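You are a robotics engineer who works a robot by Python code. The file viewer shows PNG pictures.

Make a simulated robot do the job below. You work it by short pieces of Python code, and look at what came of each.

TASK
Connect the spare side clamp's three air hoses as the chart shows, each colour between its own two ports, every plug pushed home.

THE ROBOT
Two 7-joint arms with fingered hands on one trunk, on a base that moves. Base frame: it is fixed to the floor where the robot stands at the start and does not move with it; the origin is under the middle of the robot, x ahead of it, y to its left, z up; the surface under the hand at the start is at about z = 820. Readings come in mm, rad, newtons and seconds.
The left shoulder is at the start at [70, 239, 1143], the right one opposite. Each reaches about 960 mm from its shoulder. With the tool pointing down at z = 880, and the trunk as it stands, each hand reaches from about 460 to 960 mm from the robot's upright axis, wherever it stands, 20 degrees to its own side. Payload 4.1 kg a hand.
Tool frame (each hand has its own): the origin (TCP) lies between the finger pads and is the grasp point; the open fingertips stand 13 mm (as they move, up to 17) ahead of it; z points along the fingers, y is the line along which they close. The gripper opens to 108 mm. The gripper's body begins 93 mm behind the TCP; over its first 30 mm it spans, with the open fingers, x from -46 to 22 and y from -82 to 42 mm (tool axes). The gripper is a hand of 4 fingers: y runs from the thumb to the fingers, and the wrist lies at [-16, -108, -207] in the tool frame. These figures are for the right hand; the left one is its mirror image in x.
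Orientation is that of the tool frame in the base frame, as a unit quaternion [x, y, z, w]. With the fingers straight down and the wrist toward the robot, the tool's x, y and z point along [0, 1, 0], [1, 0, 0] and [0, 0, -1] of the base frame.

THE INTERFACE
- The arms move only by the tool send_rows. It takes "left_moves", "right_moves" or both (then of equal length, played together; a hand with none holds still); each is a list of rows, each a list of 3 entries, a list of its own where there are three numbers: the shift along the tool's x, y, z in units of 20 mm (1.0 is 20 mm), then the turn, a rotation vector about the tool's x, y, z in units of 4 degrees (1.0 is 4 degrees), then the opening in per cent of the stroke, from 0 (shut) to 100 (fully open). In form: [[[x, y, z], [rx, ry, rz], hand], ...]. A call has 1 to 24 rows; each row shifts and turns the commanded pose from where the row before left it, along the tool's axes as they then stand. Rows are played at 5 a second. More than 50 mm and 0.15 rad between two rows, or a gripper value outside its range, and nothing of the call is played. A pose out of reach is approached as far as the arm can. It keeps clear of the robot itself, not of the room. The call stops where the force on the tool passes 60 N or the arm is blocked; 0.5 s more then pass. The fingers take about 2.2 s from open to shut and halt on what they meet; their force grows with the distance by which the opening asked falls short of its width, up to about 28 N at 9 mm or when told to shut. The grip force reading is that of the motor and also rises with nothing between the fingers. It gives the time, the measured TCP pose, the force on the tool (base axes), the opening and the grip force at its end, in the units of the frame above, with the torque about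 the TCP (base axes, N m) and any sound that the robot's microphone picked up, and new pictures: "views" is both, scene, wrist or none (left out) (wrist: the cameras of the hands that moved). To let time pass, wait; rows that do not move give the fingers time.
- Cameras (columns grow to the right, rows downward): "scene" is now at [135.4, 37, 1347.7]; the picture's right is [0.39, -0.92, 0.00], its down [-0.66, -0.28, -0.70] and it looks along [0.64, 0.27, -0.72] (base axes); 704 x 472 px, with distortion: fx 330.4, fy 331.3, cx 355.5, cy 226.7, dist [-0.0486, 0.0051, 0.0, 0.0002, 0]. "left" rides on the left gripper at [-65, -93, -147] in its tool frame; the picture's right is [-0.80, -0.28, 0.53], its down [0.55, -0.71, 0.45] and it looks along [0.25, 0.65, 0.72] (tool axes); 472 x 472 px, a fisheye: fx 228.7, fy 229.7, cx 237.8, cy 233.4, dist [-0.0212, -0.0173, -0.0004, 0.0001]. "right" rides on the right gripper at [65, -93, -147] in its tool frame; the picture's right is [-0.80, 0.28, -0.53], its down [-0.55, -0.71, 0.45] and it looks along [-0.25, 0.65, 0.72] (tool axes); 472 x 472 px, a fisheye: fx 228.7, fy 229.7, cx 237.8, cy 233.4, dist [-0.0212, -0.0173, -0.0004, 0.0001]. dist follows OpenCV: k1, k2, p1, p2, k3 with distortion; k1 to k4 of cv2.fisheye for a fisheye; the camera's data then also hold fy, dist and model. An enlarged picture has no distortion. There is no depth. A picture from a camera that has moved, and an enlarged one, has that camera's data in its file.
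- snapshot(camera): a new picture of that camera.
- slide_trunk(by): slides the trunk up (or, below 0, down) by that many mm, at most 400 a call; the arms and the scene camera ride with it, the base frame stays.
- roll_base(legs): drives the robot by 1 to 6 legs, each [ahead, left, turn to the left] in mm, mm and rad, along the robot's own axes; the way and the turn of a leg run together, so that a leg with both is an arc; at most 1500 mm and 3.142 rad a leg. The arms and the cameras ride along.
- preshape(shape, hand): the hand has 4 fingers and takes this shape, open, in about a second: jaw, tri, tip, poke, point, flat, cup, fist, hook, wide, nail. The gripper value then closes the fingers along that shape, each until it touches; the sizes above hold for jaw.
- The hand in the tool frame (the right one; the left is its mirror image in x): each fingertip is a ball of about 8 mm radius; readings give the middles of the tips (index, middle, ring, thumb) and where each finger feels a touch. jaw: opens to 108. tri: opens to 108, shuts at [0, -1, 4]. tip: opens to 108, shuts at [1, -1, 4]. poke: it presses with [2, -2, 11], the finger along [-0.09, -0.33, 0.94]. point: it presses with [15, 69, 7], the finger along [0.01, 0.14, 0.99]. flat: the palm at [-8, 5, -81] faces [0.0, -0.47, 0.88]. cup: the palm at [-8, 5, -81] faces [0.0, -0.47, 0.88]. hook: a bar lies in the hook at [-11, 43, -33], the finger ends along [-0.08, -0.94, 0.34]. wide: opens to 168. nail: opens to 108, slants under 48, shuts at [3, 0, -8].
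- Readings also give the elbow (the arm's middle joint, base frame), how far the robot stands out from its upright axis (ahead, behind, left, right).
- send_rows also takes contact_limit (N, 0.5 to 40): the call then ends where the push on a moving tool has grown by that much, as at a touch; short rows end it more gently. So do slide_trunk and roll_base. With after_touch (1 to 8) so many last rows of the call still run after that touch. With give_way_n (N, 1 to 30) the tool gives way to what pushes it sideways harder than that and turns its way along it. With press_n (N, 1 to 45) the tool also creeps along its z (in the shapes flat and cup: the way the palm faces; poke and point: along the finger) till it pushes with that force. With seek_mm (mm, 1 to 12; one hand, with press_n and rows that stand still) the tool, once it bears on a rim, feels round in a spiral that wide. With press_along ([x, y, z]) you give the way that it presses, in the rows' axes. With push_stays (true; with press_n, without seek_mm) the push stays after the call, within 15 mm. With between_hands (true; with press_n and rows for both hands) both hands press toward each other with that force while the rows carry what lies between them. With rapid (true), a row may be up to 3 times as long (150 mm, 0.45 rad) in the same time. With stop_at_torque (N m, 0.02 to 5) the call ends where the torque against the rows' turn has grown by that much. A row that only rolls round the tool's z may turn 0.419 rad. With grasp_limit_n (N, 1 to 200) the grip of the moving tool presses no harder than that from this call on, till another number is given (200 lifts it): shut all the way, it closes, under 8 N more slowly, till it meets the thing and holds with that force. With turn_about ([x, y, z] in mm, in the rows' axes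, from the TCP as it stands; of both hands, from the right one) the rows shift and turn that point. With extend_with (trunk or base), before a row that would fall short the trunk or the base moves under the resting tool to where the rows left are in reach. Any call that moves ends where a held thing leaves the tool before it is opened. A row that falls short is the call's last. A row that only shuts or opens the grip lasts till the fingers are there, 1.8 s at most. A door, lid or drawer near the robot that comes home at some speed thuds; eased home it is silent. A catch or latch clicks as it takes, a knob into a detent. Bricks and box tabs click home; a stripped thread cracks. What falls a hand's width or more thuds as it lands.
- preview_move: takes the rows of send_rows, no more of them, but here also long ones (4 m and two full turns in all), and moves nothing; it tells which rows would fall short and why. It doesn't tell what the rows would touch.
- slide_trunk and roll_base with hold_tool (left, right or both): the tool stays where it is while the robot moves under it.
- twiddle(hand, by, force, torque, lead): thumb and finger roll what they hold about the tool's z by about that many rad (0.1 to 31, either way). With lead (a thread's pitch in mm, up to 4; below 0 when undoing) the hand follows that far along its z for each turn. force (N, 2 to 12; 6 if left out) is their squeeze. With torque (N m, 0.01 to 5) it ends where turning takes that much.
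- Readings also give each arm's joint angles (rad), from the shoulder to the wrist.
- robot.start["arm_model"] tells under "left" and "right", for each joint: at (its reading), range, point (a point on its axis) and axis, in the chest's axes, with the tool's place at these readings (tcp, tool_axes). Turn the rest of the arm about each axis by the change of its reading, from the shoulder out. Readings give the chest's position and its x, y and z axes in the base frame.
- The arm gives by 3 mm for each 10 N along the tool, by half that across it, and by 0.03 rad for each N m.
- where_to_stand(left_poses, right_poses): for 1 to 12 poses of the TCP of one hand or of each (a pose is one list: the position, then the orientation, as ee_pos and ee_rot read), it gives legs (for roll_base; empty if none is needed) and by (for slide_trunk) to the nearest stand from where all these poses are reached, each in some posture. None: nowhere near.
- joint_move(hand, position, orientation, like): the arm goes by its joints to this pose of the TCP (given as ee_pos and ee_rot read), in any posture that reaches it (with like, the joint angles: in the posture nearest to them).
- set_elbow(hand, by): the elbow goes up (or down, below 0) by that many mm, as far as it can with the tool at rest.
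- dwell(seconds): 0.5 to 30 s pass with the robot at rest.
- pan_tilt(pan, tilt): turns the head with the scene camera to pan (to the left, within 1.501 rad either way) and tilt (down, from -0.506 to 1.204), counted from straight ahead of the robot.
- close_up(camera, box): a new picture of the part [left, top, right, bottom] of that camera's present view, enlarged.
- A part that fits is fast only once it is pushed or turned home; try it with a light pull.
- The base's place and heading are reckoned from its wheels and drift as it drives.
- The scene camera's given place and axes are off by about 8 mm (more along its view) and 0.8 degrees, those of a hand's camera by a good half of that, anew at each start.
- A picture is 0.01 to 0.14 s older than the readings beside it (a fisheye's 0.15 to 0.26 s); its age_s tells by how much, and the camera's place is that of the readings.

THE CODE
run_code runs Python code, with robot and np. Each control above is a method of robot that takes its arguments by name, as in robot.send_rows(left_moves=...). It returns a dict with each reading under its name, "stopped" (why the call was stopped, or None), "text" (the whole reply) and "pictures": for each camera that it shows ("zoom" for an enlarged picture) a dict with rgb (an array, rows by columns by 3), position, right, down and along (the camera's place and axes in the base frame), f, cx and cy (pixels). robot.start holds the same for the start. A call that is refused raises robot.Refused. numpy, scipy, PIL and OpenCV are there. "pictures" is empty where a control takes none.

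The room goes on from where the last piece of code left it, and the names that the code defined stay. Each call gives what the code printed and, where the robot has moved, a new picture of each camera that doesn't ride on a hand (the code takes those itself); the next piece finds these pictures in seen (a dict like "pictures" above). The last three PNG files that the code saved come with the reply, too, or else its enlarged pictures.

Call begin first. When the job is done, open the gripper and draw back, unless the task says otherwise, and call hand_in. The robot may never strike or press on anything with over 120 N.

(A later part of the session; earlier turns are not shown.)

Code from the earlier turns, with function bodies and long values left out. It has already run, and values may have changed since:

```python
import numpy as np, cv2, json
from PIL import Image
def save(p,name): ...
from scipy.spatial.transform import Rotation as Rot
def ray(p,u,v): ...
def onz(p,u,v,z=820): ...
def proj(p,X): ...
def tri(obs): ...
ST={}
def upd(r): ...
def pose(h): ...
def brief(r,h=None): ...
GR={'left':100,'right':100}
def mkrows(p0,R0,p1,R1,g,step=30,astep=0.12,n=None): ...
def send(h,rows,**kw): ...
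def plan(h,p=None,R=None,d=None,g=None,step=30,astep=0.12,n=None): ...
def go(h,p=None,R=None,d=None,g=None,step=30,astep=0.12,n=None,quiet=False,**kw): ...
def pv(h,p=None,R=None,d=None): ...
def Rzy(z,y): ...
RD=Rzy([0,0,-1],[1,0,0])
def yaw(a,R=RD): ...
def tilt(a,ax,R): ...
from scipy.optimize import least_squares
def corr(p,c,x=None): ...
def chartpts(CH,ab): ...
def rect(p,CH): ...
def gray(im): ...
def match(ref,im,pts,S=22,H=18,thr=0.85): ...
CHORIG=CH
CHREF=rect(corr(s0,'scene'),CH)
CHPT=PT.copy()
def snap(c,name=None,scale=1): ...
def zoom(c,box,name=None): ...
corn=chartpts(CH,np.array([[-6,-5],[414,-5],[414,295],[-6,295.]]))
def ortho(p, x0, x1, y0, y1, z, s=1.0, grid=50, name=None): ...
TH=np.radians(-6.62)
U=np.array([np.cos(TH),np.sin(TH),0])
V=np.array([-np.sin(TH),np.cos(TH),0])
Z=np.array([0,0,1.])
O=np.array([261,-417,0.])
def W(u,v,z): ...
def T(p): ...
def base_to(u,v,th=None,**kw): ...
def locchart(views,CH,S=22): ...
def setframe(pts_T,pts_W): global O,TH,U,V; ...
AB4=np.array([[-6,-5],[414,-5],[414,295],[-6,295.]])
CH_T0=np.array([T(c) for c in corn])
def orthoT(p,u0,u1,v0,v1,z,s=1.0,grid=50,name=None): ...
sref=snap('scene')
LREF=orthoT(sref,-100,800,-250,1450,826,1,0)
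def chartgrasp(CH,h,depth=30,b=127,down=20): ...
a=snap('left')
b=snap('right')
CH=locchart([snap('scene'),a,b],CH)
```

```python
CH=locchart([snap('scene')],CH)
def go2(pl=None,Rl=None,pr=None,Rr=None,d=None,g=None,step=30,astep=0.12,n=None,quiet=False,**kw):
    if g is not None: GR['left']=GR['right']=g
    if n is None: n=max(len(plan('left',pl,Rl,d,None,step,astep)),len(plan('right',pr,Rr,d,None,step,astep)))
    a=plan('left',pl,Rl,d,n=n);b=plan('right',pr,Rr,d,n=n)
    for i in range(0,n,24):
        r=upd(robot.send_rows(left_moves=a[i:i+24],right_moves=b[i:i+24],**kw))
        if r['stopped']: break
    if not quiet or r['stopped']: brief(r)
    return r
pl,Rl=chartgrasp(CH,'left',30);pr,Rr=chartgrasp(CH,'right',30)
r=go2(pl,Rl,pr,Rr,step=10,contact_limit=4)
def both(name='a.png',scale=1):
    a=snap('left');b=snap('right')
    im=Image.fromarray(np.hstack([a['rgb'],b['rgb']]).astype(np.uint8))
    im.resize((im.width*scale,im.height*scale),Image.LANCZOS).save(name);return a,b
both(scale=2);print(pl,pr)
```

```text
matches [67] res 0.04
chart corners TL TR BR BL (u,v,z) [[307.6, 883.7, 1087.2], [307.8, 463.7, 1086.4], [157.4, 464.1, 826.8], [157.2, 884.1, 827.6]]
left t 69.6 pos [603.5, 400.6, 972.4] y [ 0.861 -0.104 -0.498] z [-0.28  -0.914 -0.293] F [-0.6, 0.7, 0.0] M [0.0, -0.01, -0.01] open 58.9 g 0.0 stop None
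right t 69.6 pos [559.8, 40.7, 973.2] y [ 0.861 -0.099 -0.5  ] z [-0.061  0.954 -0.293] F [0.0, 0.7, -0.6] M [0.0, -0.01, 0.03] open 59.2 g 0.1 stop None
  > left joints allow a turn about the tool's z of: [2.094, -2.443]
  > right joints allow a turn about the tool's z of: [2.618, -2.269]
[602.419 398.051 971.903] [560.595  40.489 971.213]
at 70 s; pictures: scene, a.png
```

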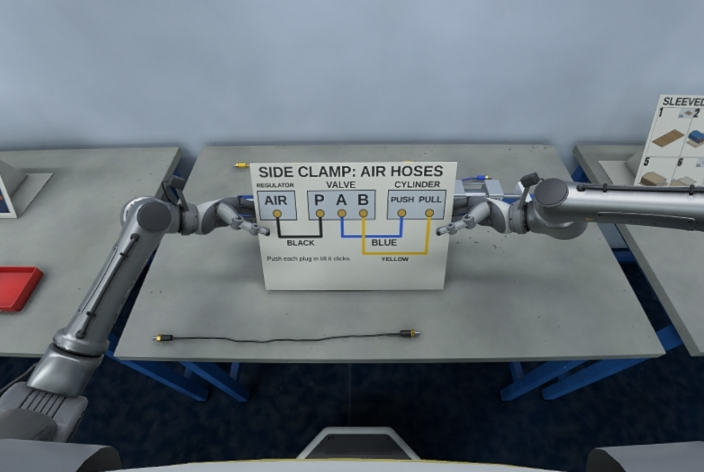

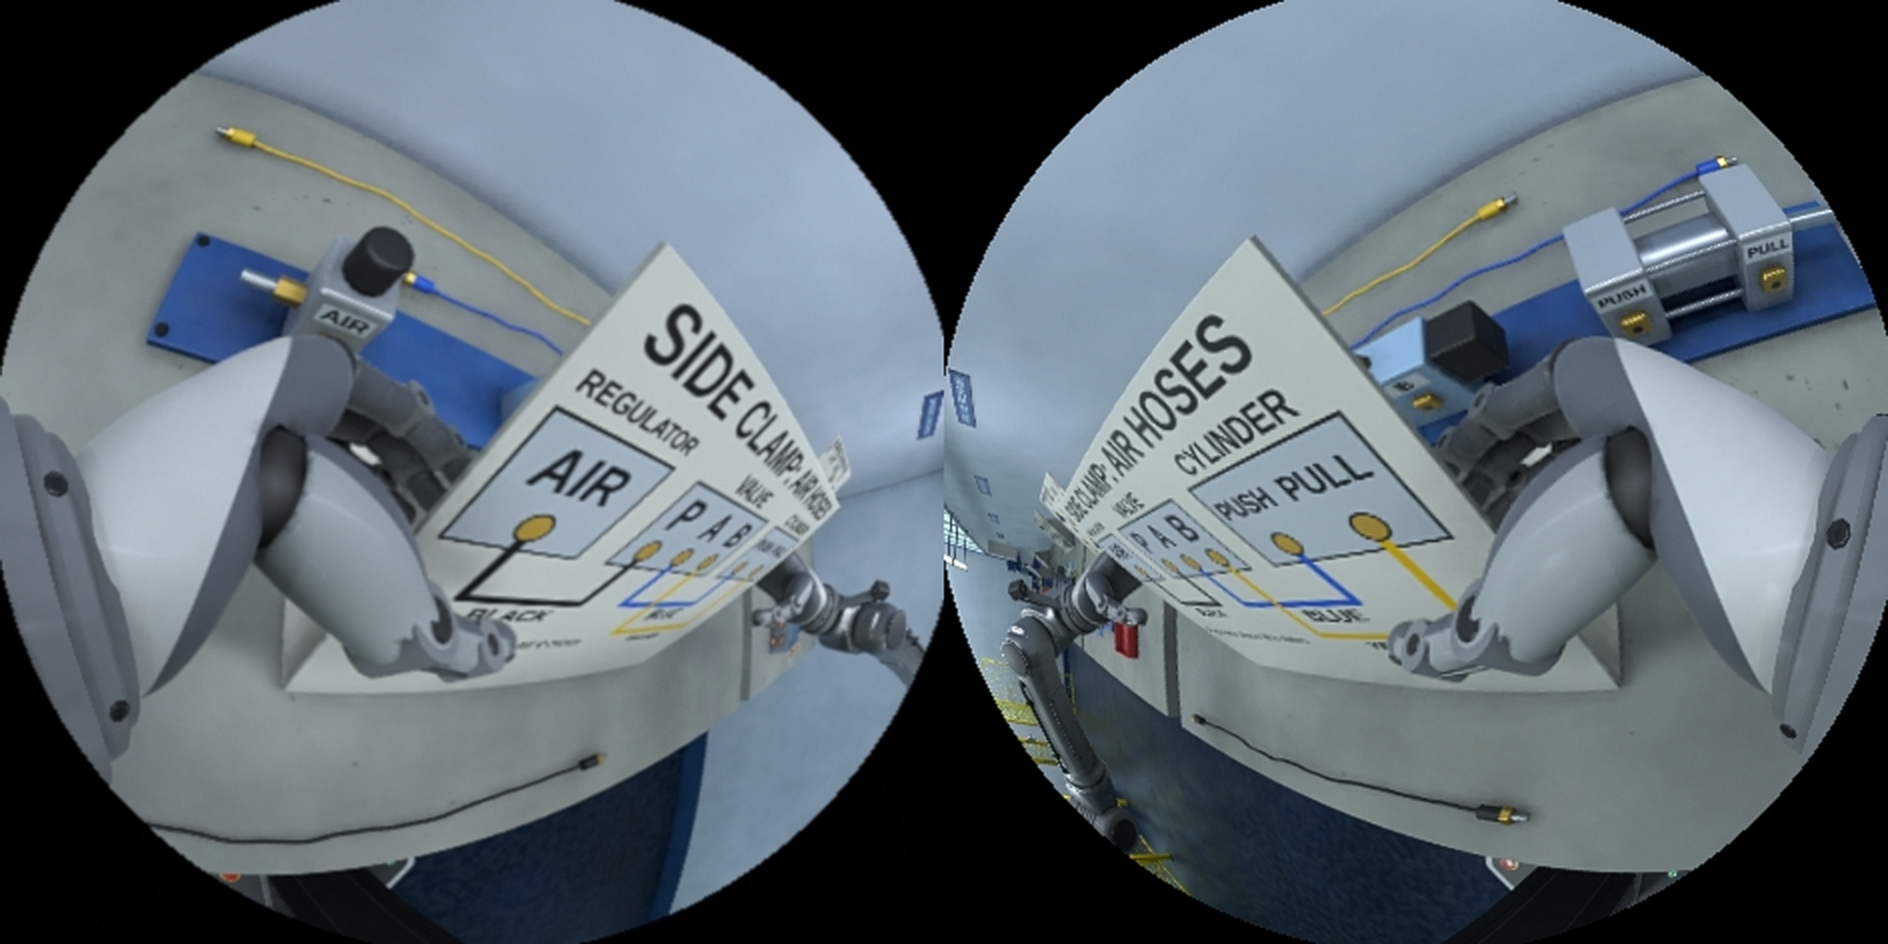

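```python
def grip2(g,n=3,**kw):
    GR['left']=GR['right']=g
    rows=[[[0,0,0],[0,0,0],g]]*n
    r=upd(robot.send_rows(left_moves=rows,right_moves=rows,**kw));brief(r);return r
r=grip2(15);r=grip2(0,5);print(r['left_fingertips'],r['right_fingertips'])
CH=locchart([snap('scene')],CH)
r=go2(d=-8*U,step=1,contact_limit=7)
r=upd(robot.dwell(seconds=0.6));brief(r)
CH=locchart([snap('scene')],CH)
```

```text
left t 71.4 pos [603.4, 400.6, 972.4] y [ 0.861 -0.104 -0.498] z [-0.28  -0.914 -0.293] F [0.0, 0.7, -0.9] M [0.01, -0.02, -0.02] open 16.8 g 0.1 stop None
right t 71.4 pos [559.8, 40.6, 973.2] y [ 0.861 -0.099 -0.5  ] z [-0.061  0.954 -0.293] F [-0.6, -0.9, 0.3] M [0.0, 0.0, -0.01] open 16.6 g 0.1 stop None
  > left_mean force: [0.16, 0.07, 0.05]
  > right_mean force: [0.08, 0.07, -0.02]
  > left joints allow a turn about the tool's z of: [2.094, -2.443]
  > right joints allow a turn about the tool's z of: [2.618, -2.269]
left t 73.9 pos [603.2, 400.3, 972.5] y [ 0.862 -0.106 -0.496] z [-0.28  -0.914 -0.292] F [-0.5, -1.3, 1.0] M [-0.03, -0.17, -0.05] open 0.0 g 28.3 stop None
right t 73.9 pos [559.8, 40.9, 973.0] y [ 0.863 -0.097 -0.496] z [-0.061  0.954 -0.294] F [0.0, 0.0, 0.5] M [-0.04, -0.06, -0.01] open 0.0 g 28.2 stop None
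  > left_mean force: [-0.39, -0.34, 0.3]
  > left_touch: [[-7.5, 0.3, 3.4], [10.8, -0.6, 4.0], [28.1, -0.5, -0.1], [-1.5, -3.0, 4.1]]
  > right_mean force: [0.25, 0.28, -0.13]
  > right_touch: [[10.3, 0.2, 3.8], [-9.9, -0.7, 3.9], [-28.4, -1.2, 0.6], [0.9, -3.3, 2.5]]
  > left joints allow a turn about the tool's z of: [2.094, -2.443]
  > right joints allow a turn about the tool's z of: [2.618, -2.269]
[[-6.4, 5.2, 3.5], [10.0, 5.5, 3.9], [28.6, 5.7, 0.1], [-0.7, -8.3, 3.0]] [[8.3, 3.9, 4.5], [-9.7, 6.0, 4.4], [-27.7, 3.9, 0.7], [1.6, -8.7, 2.1]]
matches [64] res 0.04
chart corners TL TR BR BL (u,v,z) [[307.2, 883.3, 1087.2], [303.7, 463.3, 1086.6], [151.7, 465.0, 828.0], [155.2, 885.0, 828.6]]
left t 76.0 pos [594.9, 401.5, 973.0] y [ 0.862 -0.107 -0.495] z [-0.282 -0.913 -0.295] F [-0.2, -1.0, 0.0] M [-0.01, -0.17, -0.02] open 0.0 g 28.2 stop None
right t 76.0 pos [551.8, 43.3, 973.0] y [ 0.863 -0.097 -0.496] z [-0.061  0.954 -0.294] F [-0.2, 0.2, 0.5] M [-0.01, -0.07, -0.05] open 0.0 g 27.9 stop None
  > left_touch: [[-6.8, 1.1, 2.7], [11.0, 1.0, 4.1], [27.3, -0.4, -0.4], [-1.0, -1.9, 1.1]]
  > right_touch: [[10.3, 0.4, 3.5], [-11.1, -1.1, 3.9], [-26.8, -1.2, 1.1], [1.3, -3.1, 1.7]]
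  > left joints allow a turn about the tool's z of: [2.269, -2.618]
  > right joints allow a turn about the tool's z of: [2.793, -2.269]
left t 76.6 pos [594.9, 401.8, 972.7] y [ 0.862 -0.107 -0.495] z [-0.282 -0.913 -0.295] F [0.0, -1.5, 0.7] M [0.0, -0.11, 0.01] open 0.0 g 27.8 stop None
right t 76.6 pos [551.6, 43.5, 973.1] y [ 0.863 -0.097 -0.495] z [-0.059  0.955 -0.291] F [0.9, 1.4, 0.5] M [0.02, -0.11, 0.03] open 0.0 g 28.4 stop None
  > left_mean force: [-0.56, -1.34, 0.07]
  > left_touch: [[-7.7, 0.0, 3.2], [11.3, -0.3, 3.9], [28.6, -0.1, 0.3], [-1.0, -3.1, 0.9]]
  > right_mean force: [0.62, 0.9, 1.01]
  > right_touch: [[8.2, 0.2, 4.3], [-9.4, -1.2, 4.5], [-27.6, -1.4, -0.2], [0.4, -3.2, 0.5]]
matches [64] res 0.03
chart corners TL TR BR BL (u,v,z) [[297.9, 883.4, 1088.0], [295.2, 463.4, 1086.0], [144.8, 465.6, 826.4], [147.5, 885.6, 828.4]]
at 77 s; pictures: scene
```

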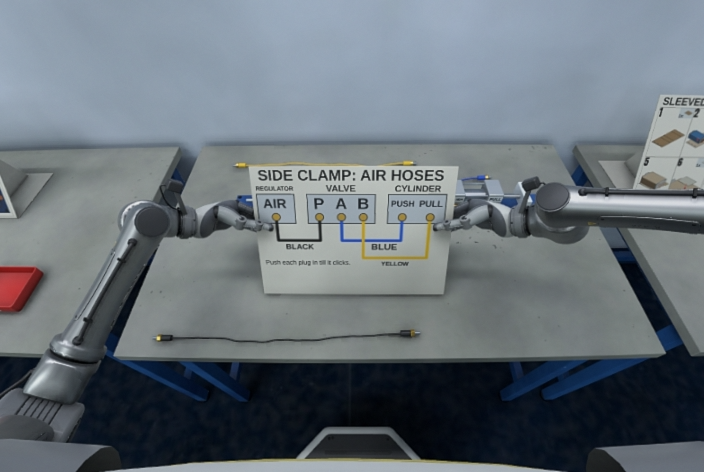

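```python
r=go2(d=-25*U+8*Z,step=5,contact_limit=10)
r=go2(d=-10*U+32*Z,step=6,contact_limit=12)
r=upd(robot.dwell(seconds=1));brief(r)
CH=locchart([snap('scene')],(CH[0]-35*U+40*Z,CH[1]))
both()
```

```text
left t 78.3 pos [568.8, 404.2, 981.0] y [ 0.859 -0.103 -0.502] z [-0.28  -0.915 -0.291] F [0.1, 1.2, -1.6] M [-0.04, 0.0, 0.02] open 0.0 g 28.0 stop None
right t 78.3 pos [526.1, 46.0, 981.0] y [ 0.861 -0.101 -0.499] z [-0.057  0.954 -0.293] F [-0.9, -1.5, -0.4] M [-0.01, 0.01, -0.04] open 0.0 g 28.3 stop None
  > left_touch: [[-10.1, 0.9, 4.2], [10.7, -0.1, 4.5], [27.1, -1.8, 0.3], [-1.5, -2.6, 2.2]]
  > right_touch: [[9.0, -0.4, 4.2], [-9.5, -0.6, 2.7], [-26.9, -2.0, 0.7], [0.9, -2.6, 2.6]]
  > left joints allow a turn about the tool's z of: [2.443, -2.793]
  > right joints allow a turn about the tool's z of: [2.793, -2.618]
left t 80.1 pos [559.5, 405.2, 1012.7] y [ 0.858 -0.102 -0.504] z [-0.28  -0.914 -0.293] F [0.5, -1.5, -0.8] M [0.04, 0.06, 0.03] open 0.0 g 27.9 stop None
right t 80.1 pos [516.8, 47.4, 1014.3] y [ 0.862 -0.099 -0.498] z [-0.061  0.954 -0.295] F [-0.1, 1.7, -1.7] M [-0.06, -0.07, 0.02] open 0.0 g 28.2 stop None
  > left_touch: [[-13.9, -0.5, 3.4], [11.0, -0.9, 3.2], [27.0, -0.6, -0.5], [-1.5, -3.1, 2.4]]
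  > right_touch: [[9.2, -0.5, 3.8], [-10.4, -1.5, 4.5], [-26.0, -1.6, -0.4], [0.7, -3.7, 1.9]]
  > left joints allow a turn about the tool's z of: [3.491, -2.793]
  > right joints allow a turn about the tool's z of: [2.793, -3.665]
left t 81.1 pos [559.7, 405.0, 1012.5] y [ 0.857 -0.104 -0.504] z [-0.282 -0.914 -0.29 ] F [0.5, -2.7, -1.8] M [0.02, -0.05, 0.01] open 0.0 g 27.9 stop None
right t 81.1 pos [517.0, 47.4, 1014.0] y [ 0.861 -0.1   -0.499] z [-0.06   0.954 -0.294] F [1.3, 2.2, -1.5] M [-0.02, 0.0, 0.01] open 0.0 g 27.9 stop None
  > left_mean force: [-0.32, -2.31, -1.18]
  > left_touch: [[-7.8, 0.7, 4.0], [10.4, 0.1, 4.0], [26.8, -2.2, -0.6], [-0.6, -1.7, 2.1]]
  > right_mean force: [0.2, 2.27, -1.69]
  > right_touch: [[9.0, 0.4, 3.9], [-9.0, -1.0, 4.3], [-27.4, -2.9, -1.2], [1.1, -3.1, 2.7]]
matches [64] res 0.05
chart corners TL TR BR BL (u,v,z) [[275.2, 882.3, 1120.3], [272.6, 462.3, 1118.4], [94.0, 464.5, 877.4], [96.6, 884.5, 879.3]]
at 81 s; pictures: scene, a.png
```

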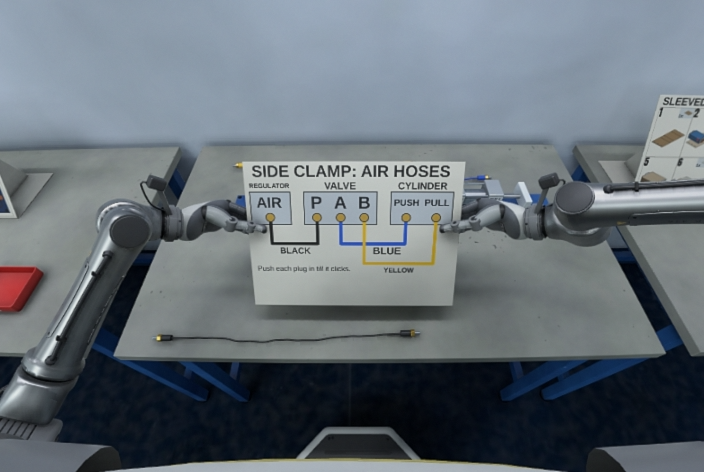

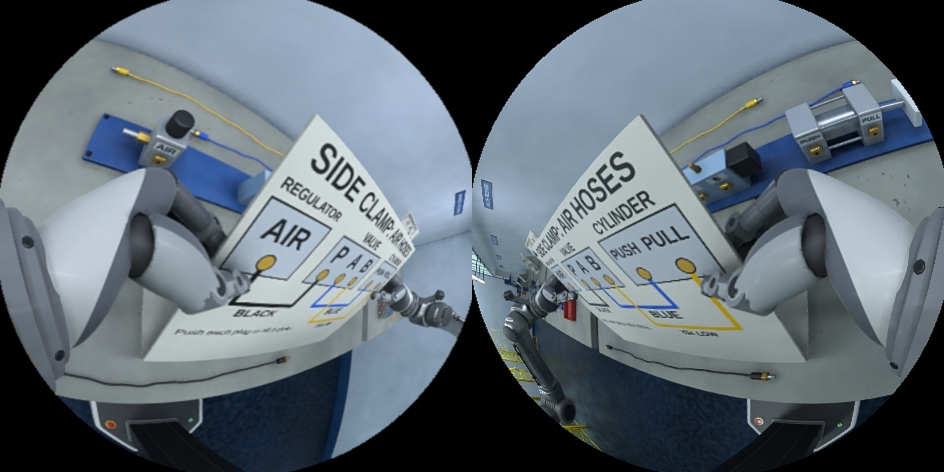

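```python
r=go2(d=20*Z,step=7,quiet=True)
p0=np.array(ST['left_ee_pos'])
r=upd(robot.roll_base(legs=[[0,-525,0],[-95,0,0]],contact_limit=12));brief(r);print(r['robot x, y, heading'])
dp=np.array(ST['left_ee_pos'])-p0
CH=locchart([snap('scene')],(CH[0]+dp+20*Z,CH[1]))
both()
```

```text
left t 96.1 pos [403.7, -101.7, 1032.2] y [ 0.856 -0.108 -0.505] z [-0.288 -0.911 -0.294] F [-0.2, -1.3, -1.5] M [0.03, -0.02, 0.01] open 0.0 g 27.8 stop None
right t 96.1 pos [358.6, -460.4, 1032.5] y [ 0.861 -0.105 -0.497] z [-0.055  0.953 -0.297] F [0.0, 0.8, -0.3] M [-0.07, -0.01, 0.07] open 0.0 g 27.6 stop None
  > left_touch: [[-13.3, -1.2, 2.9], [10.2, -0.6, 3.5], [27.7, -0.7, -0.2], [-0.7, -4.4, 2.4]]
  > right_touch: [[8.6, -1.4, 3.9], [-9.2, -1.3, 4.0], [-26.9, -1.1, -0.7], [1.0, -3.6, 2.2]]
[-145.4, -221.3, -0.13]
matches [64] res 0.04
chart corners TL TR BR BL (u,v,z) [[168.5, 360.5, 1147.5], [165.1, -59.5, 1145.2], [9.0, -56.8, 889.0], [12.4, 363.2, 891.3]]
at 96 s; pictures: scene, a.png
```

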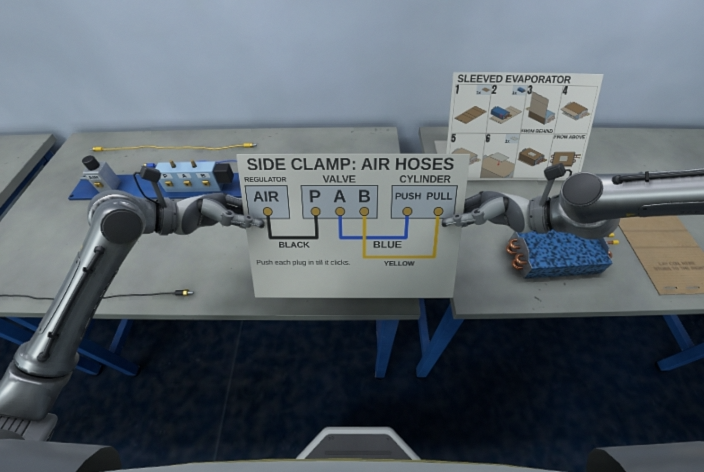

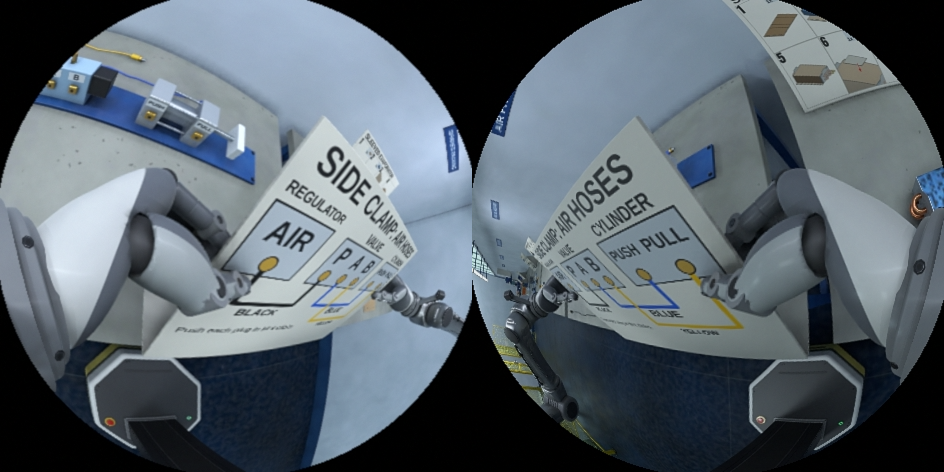

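```python
orthoT(snap('scene'),-100,800,-500,1200,826,0.9,100,'a.png')
r=go2(d=-45*Z,step=9,contact_limit=5)
r=go2(d=-17*Z,step=2,contact_limit=4)
r=upd(robot.dwell(seconds=1));brief(r)
CH=locchart([snap('scene')],(CH[0]-60*Z,CH[1]))
```

```text
left t 98.4 pos [403.8, -100.9, 986.7] y [ 0.857 -0.111 -0.503] z [-0.289 -0.912 -0.292] F [-0.2, -1.2, -1.0] M [-0.02, -0.06, 0.02] open 0.0 g 28.3 stop None
right t 98.4 pos [359.6, -460.7, 987.2] y [ 0.86  -0.105 -0.499] z [-0.055  0.954 -0.296] F [-0.8, 1.2, -1.9] M [-0.09, 0.04, 0.0] open 0.0 g 27.8 stop None
  > left_touch: [[-9.7, 1.5, 4.4], [10.7, -1.1, 3.8], [26.9, -2.0, 0.0], [-0.6, -3.2, 1.7]]
  > right_touch: [[10.0, -0.2, 4.0], [-8.7, -0.9, 4.1], [-26.0, -3.2, -0.7], [1.7, -4.0, 2.4]]
  > left joints allow a turn about the tool's z of: [3.491, -2.793]
  > right joints allow a turn about the tool's z of: [2.793, -3.491]
left t 100.8 pos [402.5, -100.9, 973.3] y [ 0.858 -0.11  -0.501] z [-0.289 -0.911 -0.294] F [0.3, -0.2, -1.4] M [0.01, -0.05, -0.02] open 0.0 g 27.5 stop stopped in row 9 (right hand): the force on the tool changed by as much as was asked; the commanded pose now lies on the row's line, as far along as the tool got
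right t 100.8 pos [359.6, -460.2, 973.6] y [ 0.861 -0.105 -0.497] z [-0.055  0.953 -0.297] F [-0.4, -0.5, -1.5] M [-0.06, -0.03, 0.02] open 0.0 g 27.2 stop stopped in row 9 (right hand): the force on the tool changed by as much as was asked; the commanded pose now lies on the row's line, as far along as the tool got
  > left_touch: [[-9.6, -0.8, 2.7], [11.0, -1.0, 4.7], [26.4, -1.3, 0.4], [-1.7, -4.4, 1.4]]
  > right_touch: [[9.8, -1.3, 2.8], [-10.0, -3.1, 4.0], [-27.2, -2.2, 0.3], [1.2, -3.8, 2.7]]
  > left joints allow a turn about the tool's z of: [2.618, -2.793]
  > right joints allow a turn about the tool's z of: [2.793, -3.491]
  > stopped in row 9 (right hand): the force on the tool changed by as much as was asked; the commanded pose now lies on the row's line, as far along as the tool got
left t 101.8 pos [402.6, -100.7, 973.3] y [ 0.858 -0.11  -0.501] z [-0.289 -0.911 -0.294] F [1.2, 1.4, -1.2] M [0.02, -0.05, -0.04] open 0.0 g 28.2 stop None
right t 101.8 pos [358.9, -459.9, 974.3] y [ 0.861 -0.105 -0.497] z [-0.055  0.953 -0.297] F [-0.1, -0.5, 0.1] M [0.0, -0.05, 0.01] open 0.0 g 28.2 stop None
  > left_mean force: [0.06, 0.93, -0.72]
  > left_touch: [[-11.1, 0.5, 4.8], [11.3, -0.8, 4.3], [27.0, -1.0, 0.7], [-1.0, -2.4, 1.0]]
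  > right_mean force: [-0.01, -0.82, -1.02]
  > right_touch: [[10.3, -1.2, 3.9], [-9.3, -1.9, 3.7], [-28.7, -0.5, -0.1], [1.5, -4.2, 2.2]]
matches [64] res 0.05
chart corners TL TR BR BL (u,v,z) [[167.5, 360.9, 1087.9], [163.4, -59.1, 1087.2], [8.6, -57.2, 830.3], [12.7, 362.8, 830.9]]
at 102 s; pictures: scene, a.png
```

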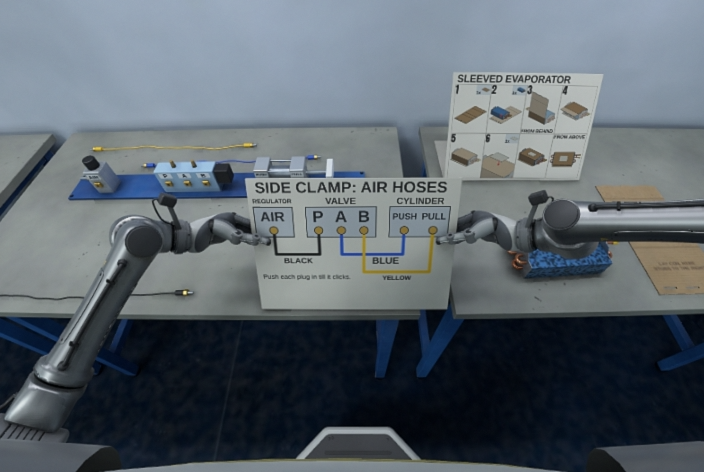

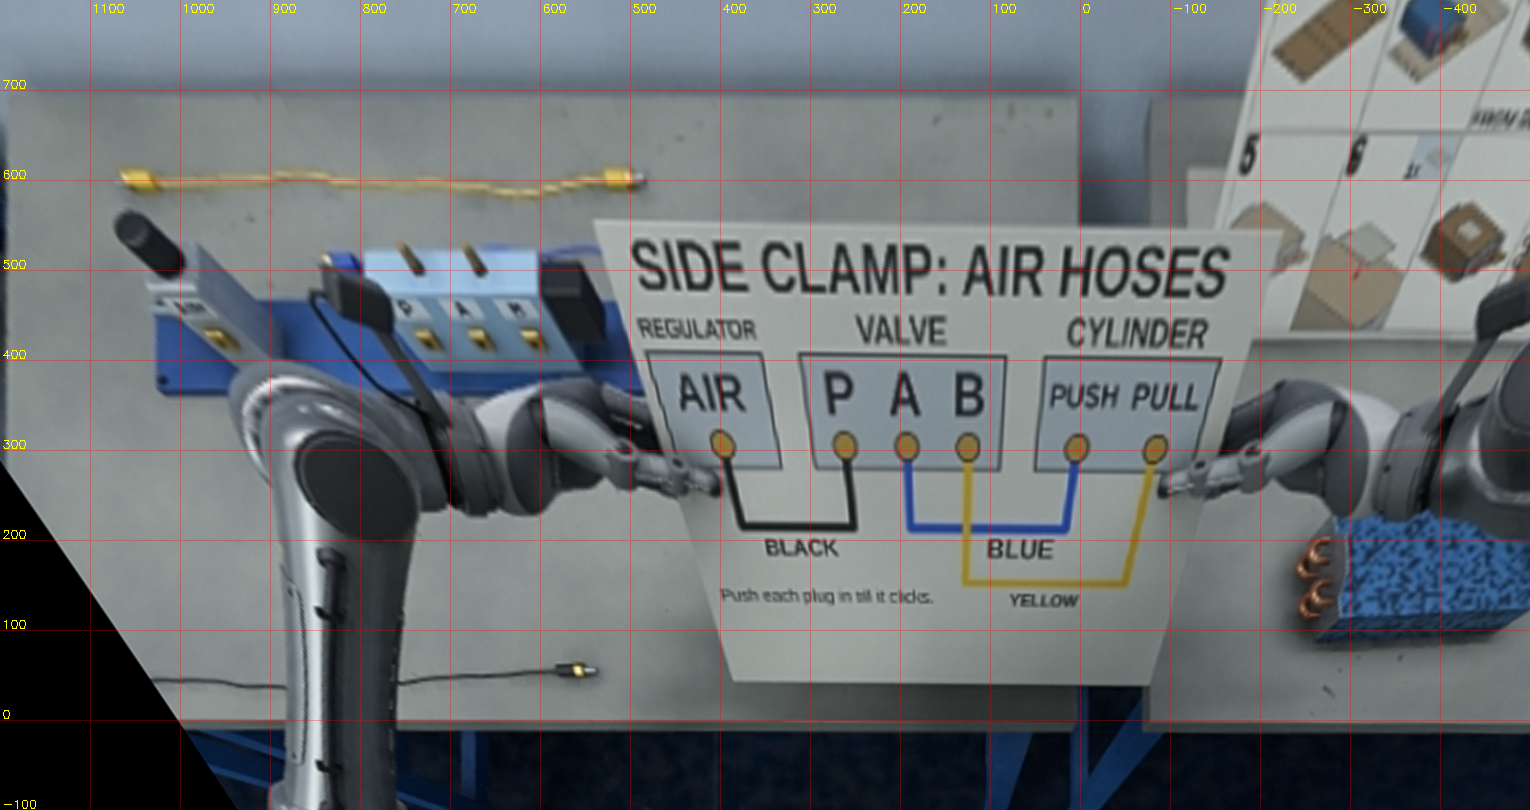

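```python
r=go2(d=-2*Z,n=2,quiet=True)
r=grip2(12,4);r=grip2(55,3)
CH=locchart([snap('scene')],CH)
pl,_=pose('left');pr,_=pose('right')
r=go2(pl+85*V+15*Z,None,pr-85*V+15*Z,None,step=12,contact_limit=6)
r=go2(d=220*Z)
CHP=locchart([snap('scene')],CH);CHP_T=np.array([T(c) for c in chartpts(CHP,AB4)])
```

```text
left t 105.2 pos [402.6, -102.7, 973.2] y [ 0.857 -0.108 -0.504] z [-0.287 -0.912 -0.292] F [-0.6, -0.2, -0.6] M [0.01, 0.0, 0.0] open 14.8 g 0.0 stop None
right t 105.2 pos [360.2, -460.2, 972.9] y [ 0.86  -0.104 -0.499] z [-0.054  0.955 -0.293] F [0.3, -0.2, 0.0] M [0.01, -0.06, 0.03] open 12.1 g 0.1 stop None
  > left_mean force: [-0.13, 0.61, -0.5]
  > right_mean force: [-0.1, -0.31, 0.55]
  > left joints allow a turn about the tool's z of: [2.618, -2.793]
  > right joints allow a turn about the tool's z of: [2.793, -3.491]
left t 107.0 pos [402.6, -102.7, 973.1] y [ 0.857 -0.108 -0.504] z [-0.287 -0.912 -0.292] F [-0.2, -0.1, 0.7] M [0.01, 0.04, 0.0] open 56.9 g 0.1 stop None
right t 107.0 pos [360.2, -460.2, 972.9] y [ 0.86  -0.104 -0.499] z [-0.054  0.955 -0.293] F [-1.1, 0.2, 0.2] M [0.0, -0.01, -0.02] open 58.9 g 0.2 stop None
  > left_mean force: [0.02, 0.21, 0.01]
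  > right_mean force: [0.08, 0.06, -0.12]
  > left joints allow a turn about the tool's z of: [2.618, -2.793]
  > right joints allow a turn about the tool's z of: [2.793, -3.491]
matches [67] res 0.05
chart corners TL TR BR BL (u,v,z) [[163.6, 361.4, 1087.2], [162.1, -58.6, 1085.8], [11.4, -57.1, 826.4], [12.9, 362.9, 827.9]]
left t 110.8 pos [413.0, -17.4, 987.6] y [ 0.857 -0.108 -0.504] z [-0.287 -0.912 -0.292] F [-0.1, -0.1, 0.2] M [-0.01, -0.04, 0.01] open 56.9 g 0.1 stop None
right t 110.8 pos [350.3, -544.4, 988.5] y [ 0.861 -0.104 -0.497] z [-0.055  0.954 -0.295] F [-0.2, -0.1, 0.6] M [0.03, 0.03, 0.01] open 58.9 g 0.1 stop None
  > left joints allow a turn about the tool's z of: [2.094, -2.618]
  > right joints allow a turn about the tool's z of: [2.793, -2.269]
left t 113.0 pos [413.1, -17.9, 1206.6] y [ 0.856 -0.107 -0.505] z [-0.286 -0.913 -0.291] F [-0.9, 0.4, -0.8] M [-0.02, -0.02, -0.02] open 57.3 g 0.0 stop None
right t 113.0 pos [347.3, -543.2, 1206.6] y [ 0.86  -0.105 -0.499] z [-0.055  0.954 -0.295] F [-0.2, 0.3, -0.7] M [0.01, -0.01, 0.0] open 58.9 g 0.1 stop None
  > left joints allow a turn about the tool's z of: [2.793, -2.443]
  > right joints allow a turn about the tool's z of: [2.443, -2.967]
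matches [67] res 0.04
chart corners TL TR BR BL (u,v,z) [[163.5, 361.4, 1087.3], [161.9, -58.5, 1086.0], [11.4, -57.2, 826.5], [13.1, 362.8, 827.8]]
at 113 s; pictures: scene
```

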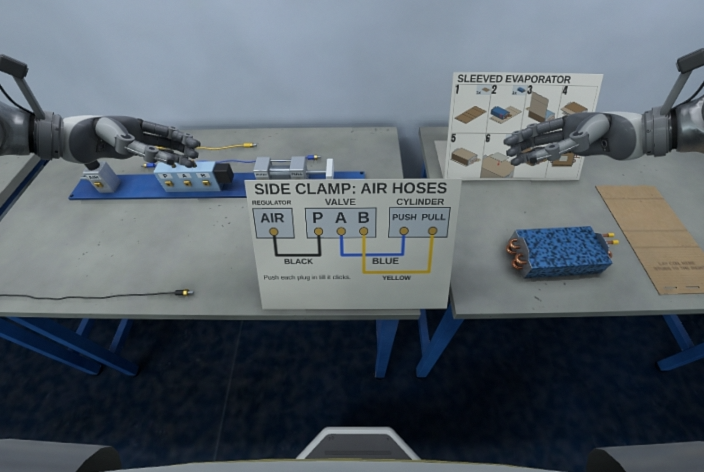

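```python
def RT(a): return Rot.from_euler('z',TH+np.radians(a))*RD
x,y,h=ST['robot x, y, heading'];b=T([x,y,0]);print(b)
pl=W(b[0]+540,b[1]+300,1200);pr=W(b[0]+540,b[1]-300,1200)
pv('left',pl,RT(-20));pv('right',pr,RT(20))
r=go2(pl,RT(-20),pr,RT(20))
print(r['left_joint angles'],r['right_joint angles'],T(r['left_elbow']),T(r['right_elbow']))
base_to(-430,810,th=ST['robot x, y, heading'][2])
s=snap('scene')
orthoT(s,-100,800,-250,1450,826,0.9,100,'a.png')
```

```text
[-427.3  151.5    0. ]
every row is in reach
left fingertips at the last pose, as now bent (base frame): [[455.0, -12.0, 1196.0], [463.0, 5.0, 1196.0], [472.0, 21.0, 1200.0], [394.0, 33.0, 1197.0]]
every row is in reach
right fingertips at the last pose, as now bent (base frame): [[392.0, -566.0, 1197.0], [396.0, -585.0, 1197.0], [401.0, -602.0, 1201.0], [321.0, -596.0, 1198.0]]
left t 115.9 pos [426.0, 12.6, 1200.6] y [ 0.894 -0.449  0.   ] z [ 0.002  0.004 -1.   ] F [-0.2, 0.2, -0.9] M [-0.03, -0.01, -0.02] open 57.3 g 0.0 stop None
right t 115.9 pos [357.8, -582.5, 1201.1] y [0.974 0.226 0.001] z [ 0.002 -0.001 -1.   ] F [-0.1, -0.3, -0.1] M [-0.01, 0.02, -0.01] open 58.9 g 0.0 stop None
  > left joints allow a turn about the tool's z of: [3.84, -1.92]
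  > right joints allow a turn about the tool's z of: [1.92, -3.84]
[0.541, 1.196, -0.209, 2.405, 1.164, -1.524, 0.707] [1.204, 1.635, -1.171, 2.417, 1.185, -0.939, 0.909] [-190.   723.6 1243.5] [-227.5 -444.6 1433.1]
left t 119.6 pos [487.4, 642.2, 1202.0] y [ 0.897 -0.442  0.   ] z [ 0.002  0.004 -1.   ] F [0.7, -0.3, 0.3] M [0.0, 0.03, -0.05] open 57.3 g 0.1 stop None
right t 119.6 pos [423.0, 46.8, 1200.2] y [0.971 0.239 0.   ] z [ 0.  0. -1.] F [0.0, 0.2, -0.7] M [-0.03, -0.01, 0.03] open 58.9 g 0.0 stop None
base [-438.6  780.8    0. ] -0.12 [620.0, 289.0, 656.0, 672.0]
at 120 s; pictures: scene, a.png
```

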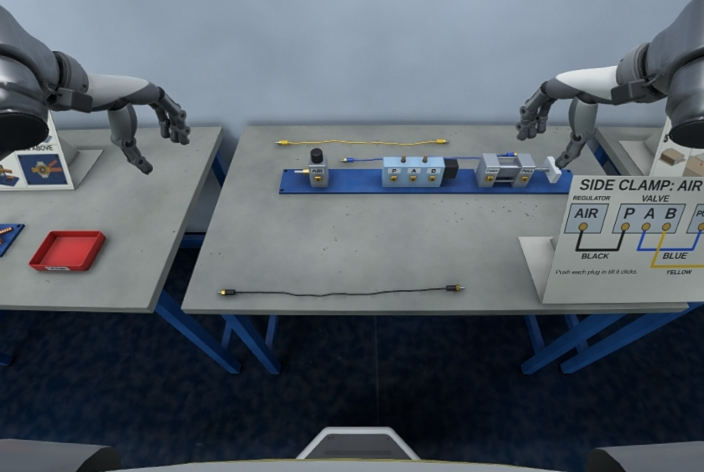

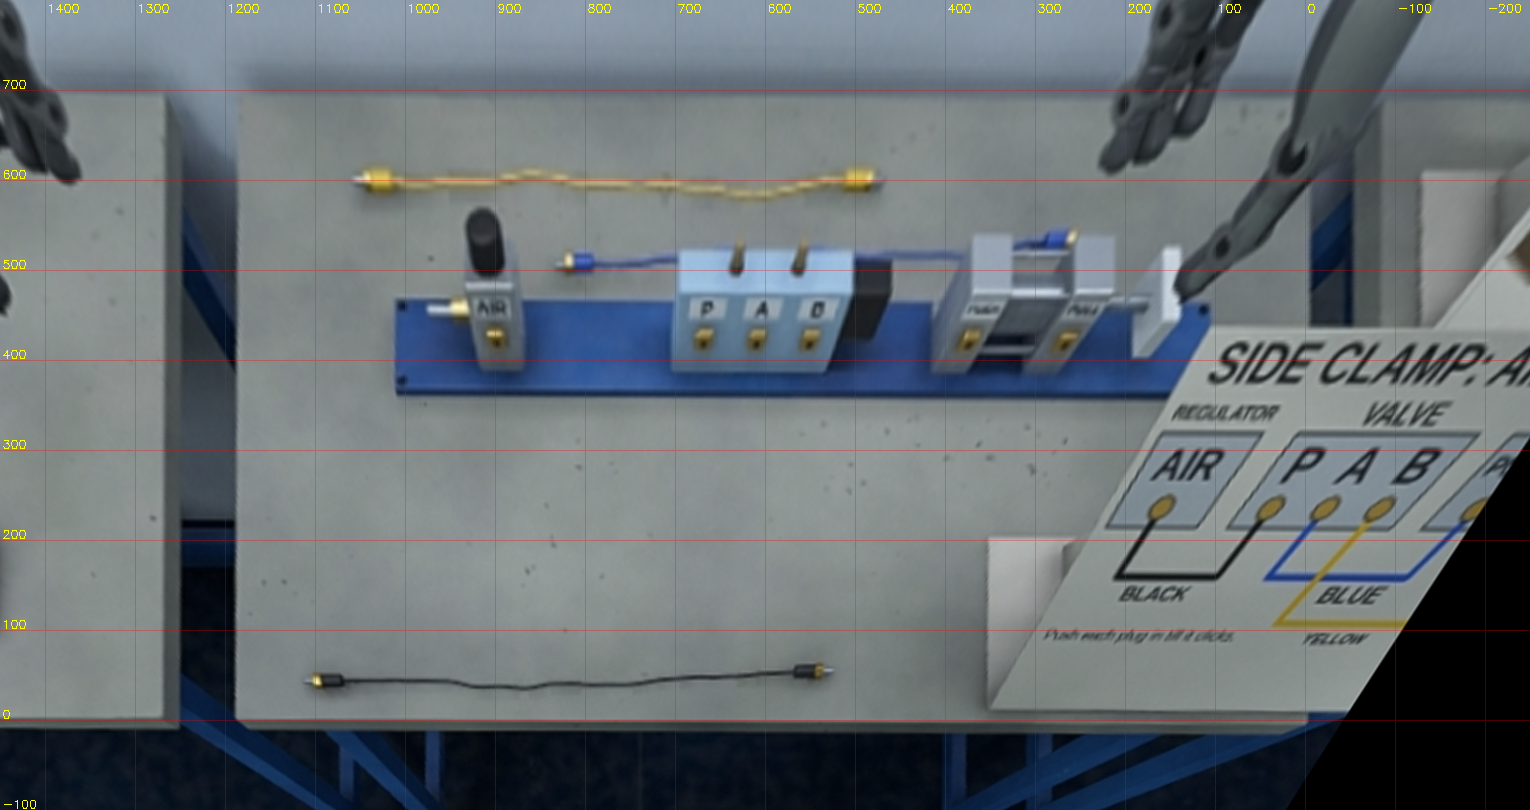

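```python
LM=[(0,1192),(695,1192),(152,1152),(295,385),(285,315),(366,1015),(460,1015),(366,118),(460,118),(675,40),(0,0),(220,1287),(650,170),(0,1273),(88,257),(92,492)]
def reloc(p=None,S=25,verbose=True):
    p=snap('scene') if p is None else p
    g=lambda im:cv2.GaussianBlur(cv2.cvtColor(im,cv2.COLOR_RGB2GRAY).astype(np.float32),(0,0),2.0)
    ref=g(LREF);im=g(orthoT(p,-100,800,-250,1450,826,1,0));A=[];B=[];H=28
    for u,v in LM:
        y,x=800-u,1450-v
        c=cv2.matchTemplate(im[y-H-S:y+H+S+1,x-H-S:x+H+S+1],ref[y-H:y+H+1,x-H:x+H+1],cv2.TM_CCOEFF_NORMED);_,m,_,(j,k)=cv2.minMaxLoc(c)
        if m<0.8 or j in(0,2*S) or k in (0,2*S): continue
        dx=0.5*(c[k,j-1]-c[k,j+1])/(c[k,j-1]-2*m+c[k,j+1]);dy=0.5*(c[k-1,j]-c[k+1,j])/(c[k-1,j]-2*m+c[k+1,j])
        A.append((u,v));B.append(W(u-(k-S+dy),v-(j-S+dx),0))
        if verbose: print((u,v),round(m,2),round(-(k-S+dy),1),round(-(j-S+dx),1))
    A=np.array(A);B=np.array(B)
    while True:
        e=np.linalg.norm(setframe(A,B),axis=1)
        if e.max()<2.5 or len(A)<=3: break
        k=np.arange(len(A))!=e.argmax();A=A[k];B=B[k]
reloc(s)
for sh in('tri','tip','nail'):
    r=upd(robot.preshape(shape=sh,hand='right'));print(sh,r['right_fingertips'],r['right_opening'])
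    for g in (30,13):
        r=send('right',[[[0,0,0],[0,0,0],g]]*2);print('  ',g,r['right_fingertips'],r['right_opening'])
    globals()['im_'+sh]=(zoom('scene',[490,20,704,200])['rgb'],snap('right')['rgb'])
Image.fromarray(np.vstack([np.hstack([cv2.resize(np.array(globals()['im_'+k][0]),(560,472)) for k in('tri','tip','nail')]),np.hstack([cv2.resize(np.array(globals()['im_'+k][1]),(560,560)) for k in('tri','tip','nail')])]).astype(np.uint8)).save('a.png')
zs=zoom('scene',[375,140,470,200],'b.png')
zp=zoom('scene',[420,270,480,310],'c.png')
```

```text
(0, 1192) 0.98 2.6 -4.5
(695, 1192) 0.97 5.4 -7.6
(152, 1152) 0.87 2.7 -4.8
(366, 1015) 1.0 2.8 -7.6
(460, 1015) 0.97 3.4 -8.8
(0, 0) 0.81 -17.9 1.2
(220, 1287) 1.0 3.8 -5.3
(0, 1273) 0.99 0.8 -2.9
frame [ 246.5 -421.3    0. ] -7.56 res [3.1 4.9 1.1 2.5 3.  4.  0.9 3.8]
frame [ 244.9 -421.5    0. ] -7.63 res [2.7 0.5 2.7 3.4 3.3 0.9 3.7]
frame [ 244.5 -421.     0. ] -7.69 res [3.3 0.8 2.1 2.7 2.8 1.8]
frame [ 244.1 -420.1    0. ] -7.75 res [1.7 1.7 2.3 1.8 2.5]
tri [[9.0, 62.4, 3.8], [-9.3, 60.2, 4.2], [-27.1, -7.8, -54.7], [-6.5, -61.0, 2.0]] 105.5
   30 [[8.7, 23.7, 4.7], [-10.0, 24.8, 3.7], [-26.6, -8.5, -58.3], [-2.1, -26.2, 2.8]] 33.9
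   13 [[9.9, 15.1, 4.8], [-10.1, 15.2, 4.0], [-26.6, -7.8, -60.3], [-0.4, -16.9, 3.4]] 12.6
tip [[1.5, 60.1, 3.2], [-9.7, -4.1, -48.1], [-26.6, -7.8, -60.3], [-7.4, -59.9, 2.9]] 98.8
   30 [[0.0, 24.2, 4.1], [-9.7, -3.7, -51.3], [-26.9, -7.3, -60.2], [-2.0, -24.0, 3.0]] 32.7
   13 [[0.3, 14.1, 3.8], [-9.0, -3.7, -51.0], [-26.9, -7.7, -60.0], [-0.3, -14.9, 2.6]] 14.8
nail [[1.4, 59.0, 4.7], [-10.3, -4.3, -51.0], [-26.9, -7.7, -60.0], [-7.0, -60.2, 1.9]] 102.7
   30 [[1.1, 24.1, -6.9], [-9.0, -5.0, -50.8], [-26.9, -7.7, -60.0], [-1.4, -24.5, -8.9]] 32.1
   13 [[2.0, 14.6, -6.7], [-9.3, -5.4, -51.3], [-26.9, -7.7, -60.0], [0.8, -15.2, -8.6]] 13.8
at 134 s; pictures: scene, a.png, b.png, c.png
```

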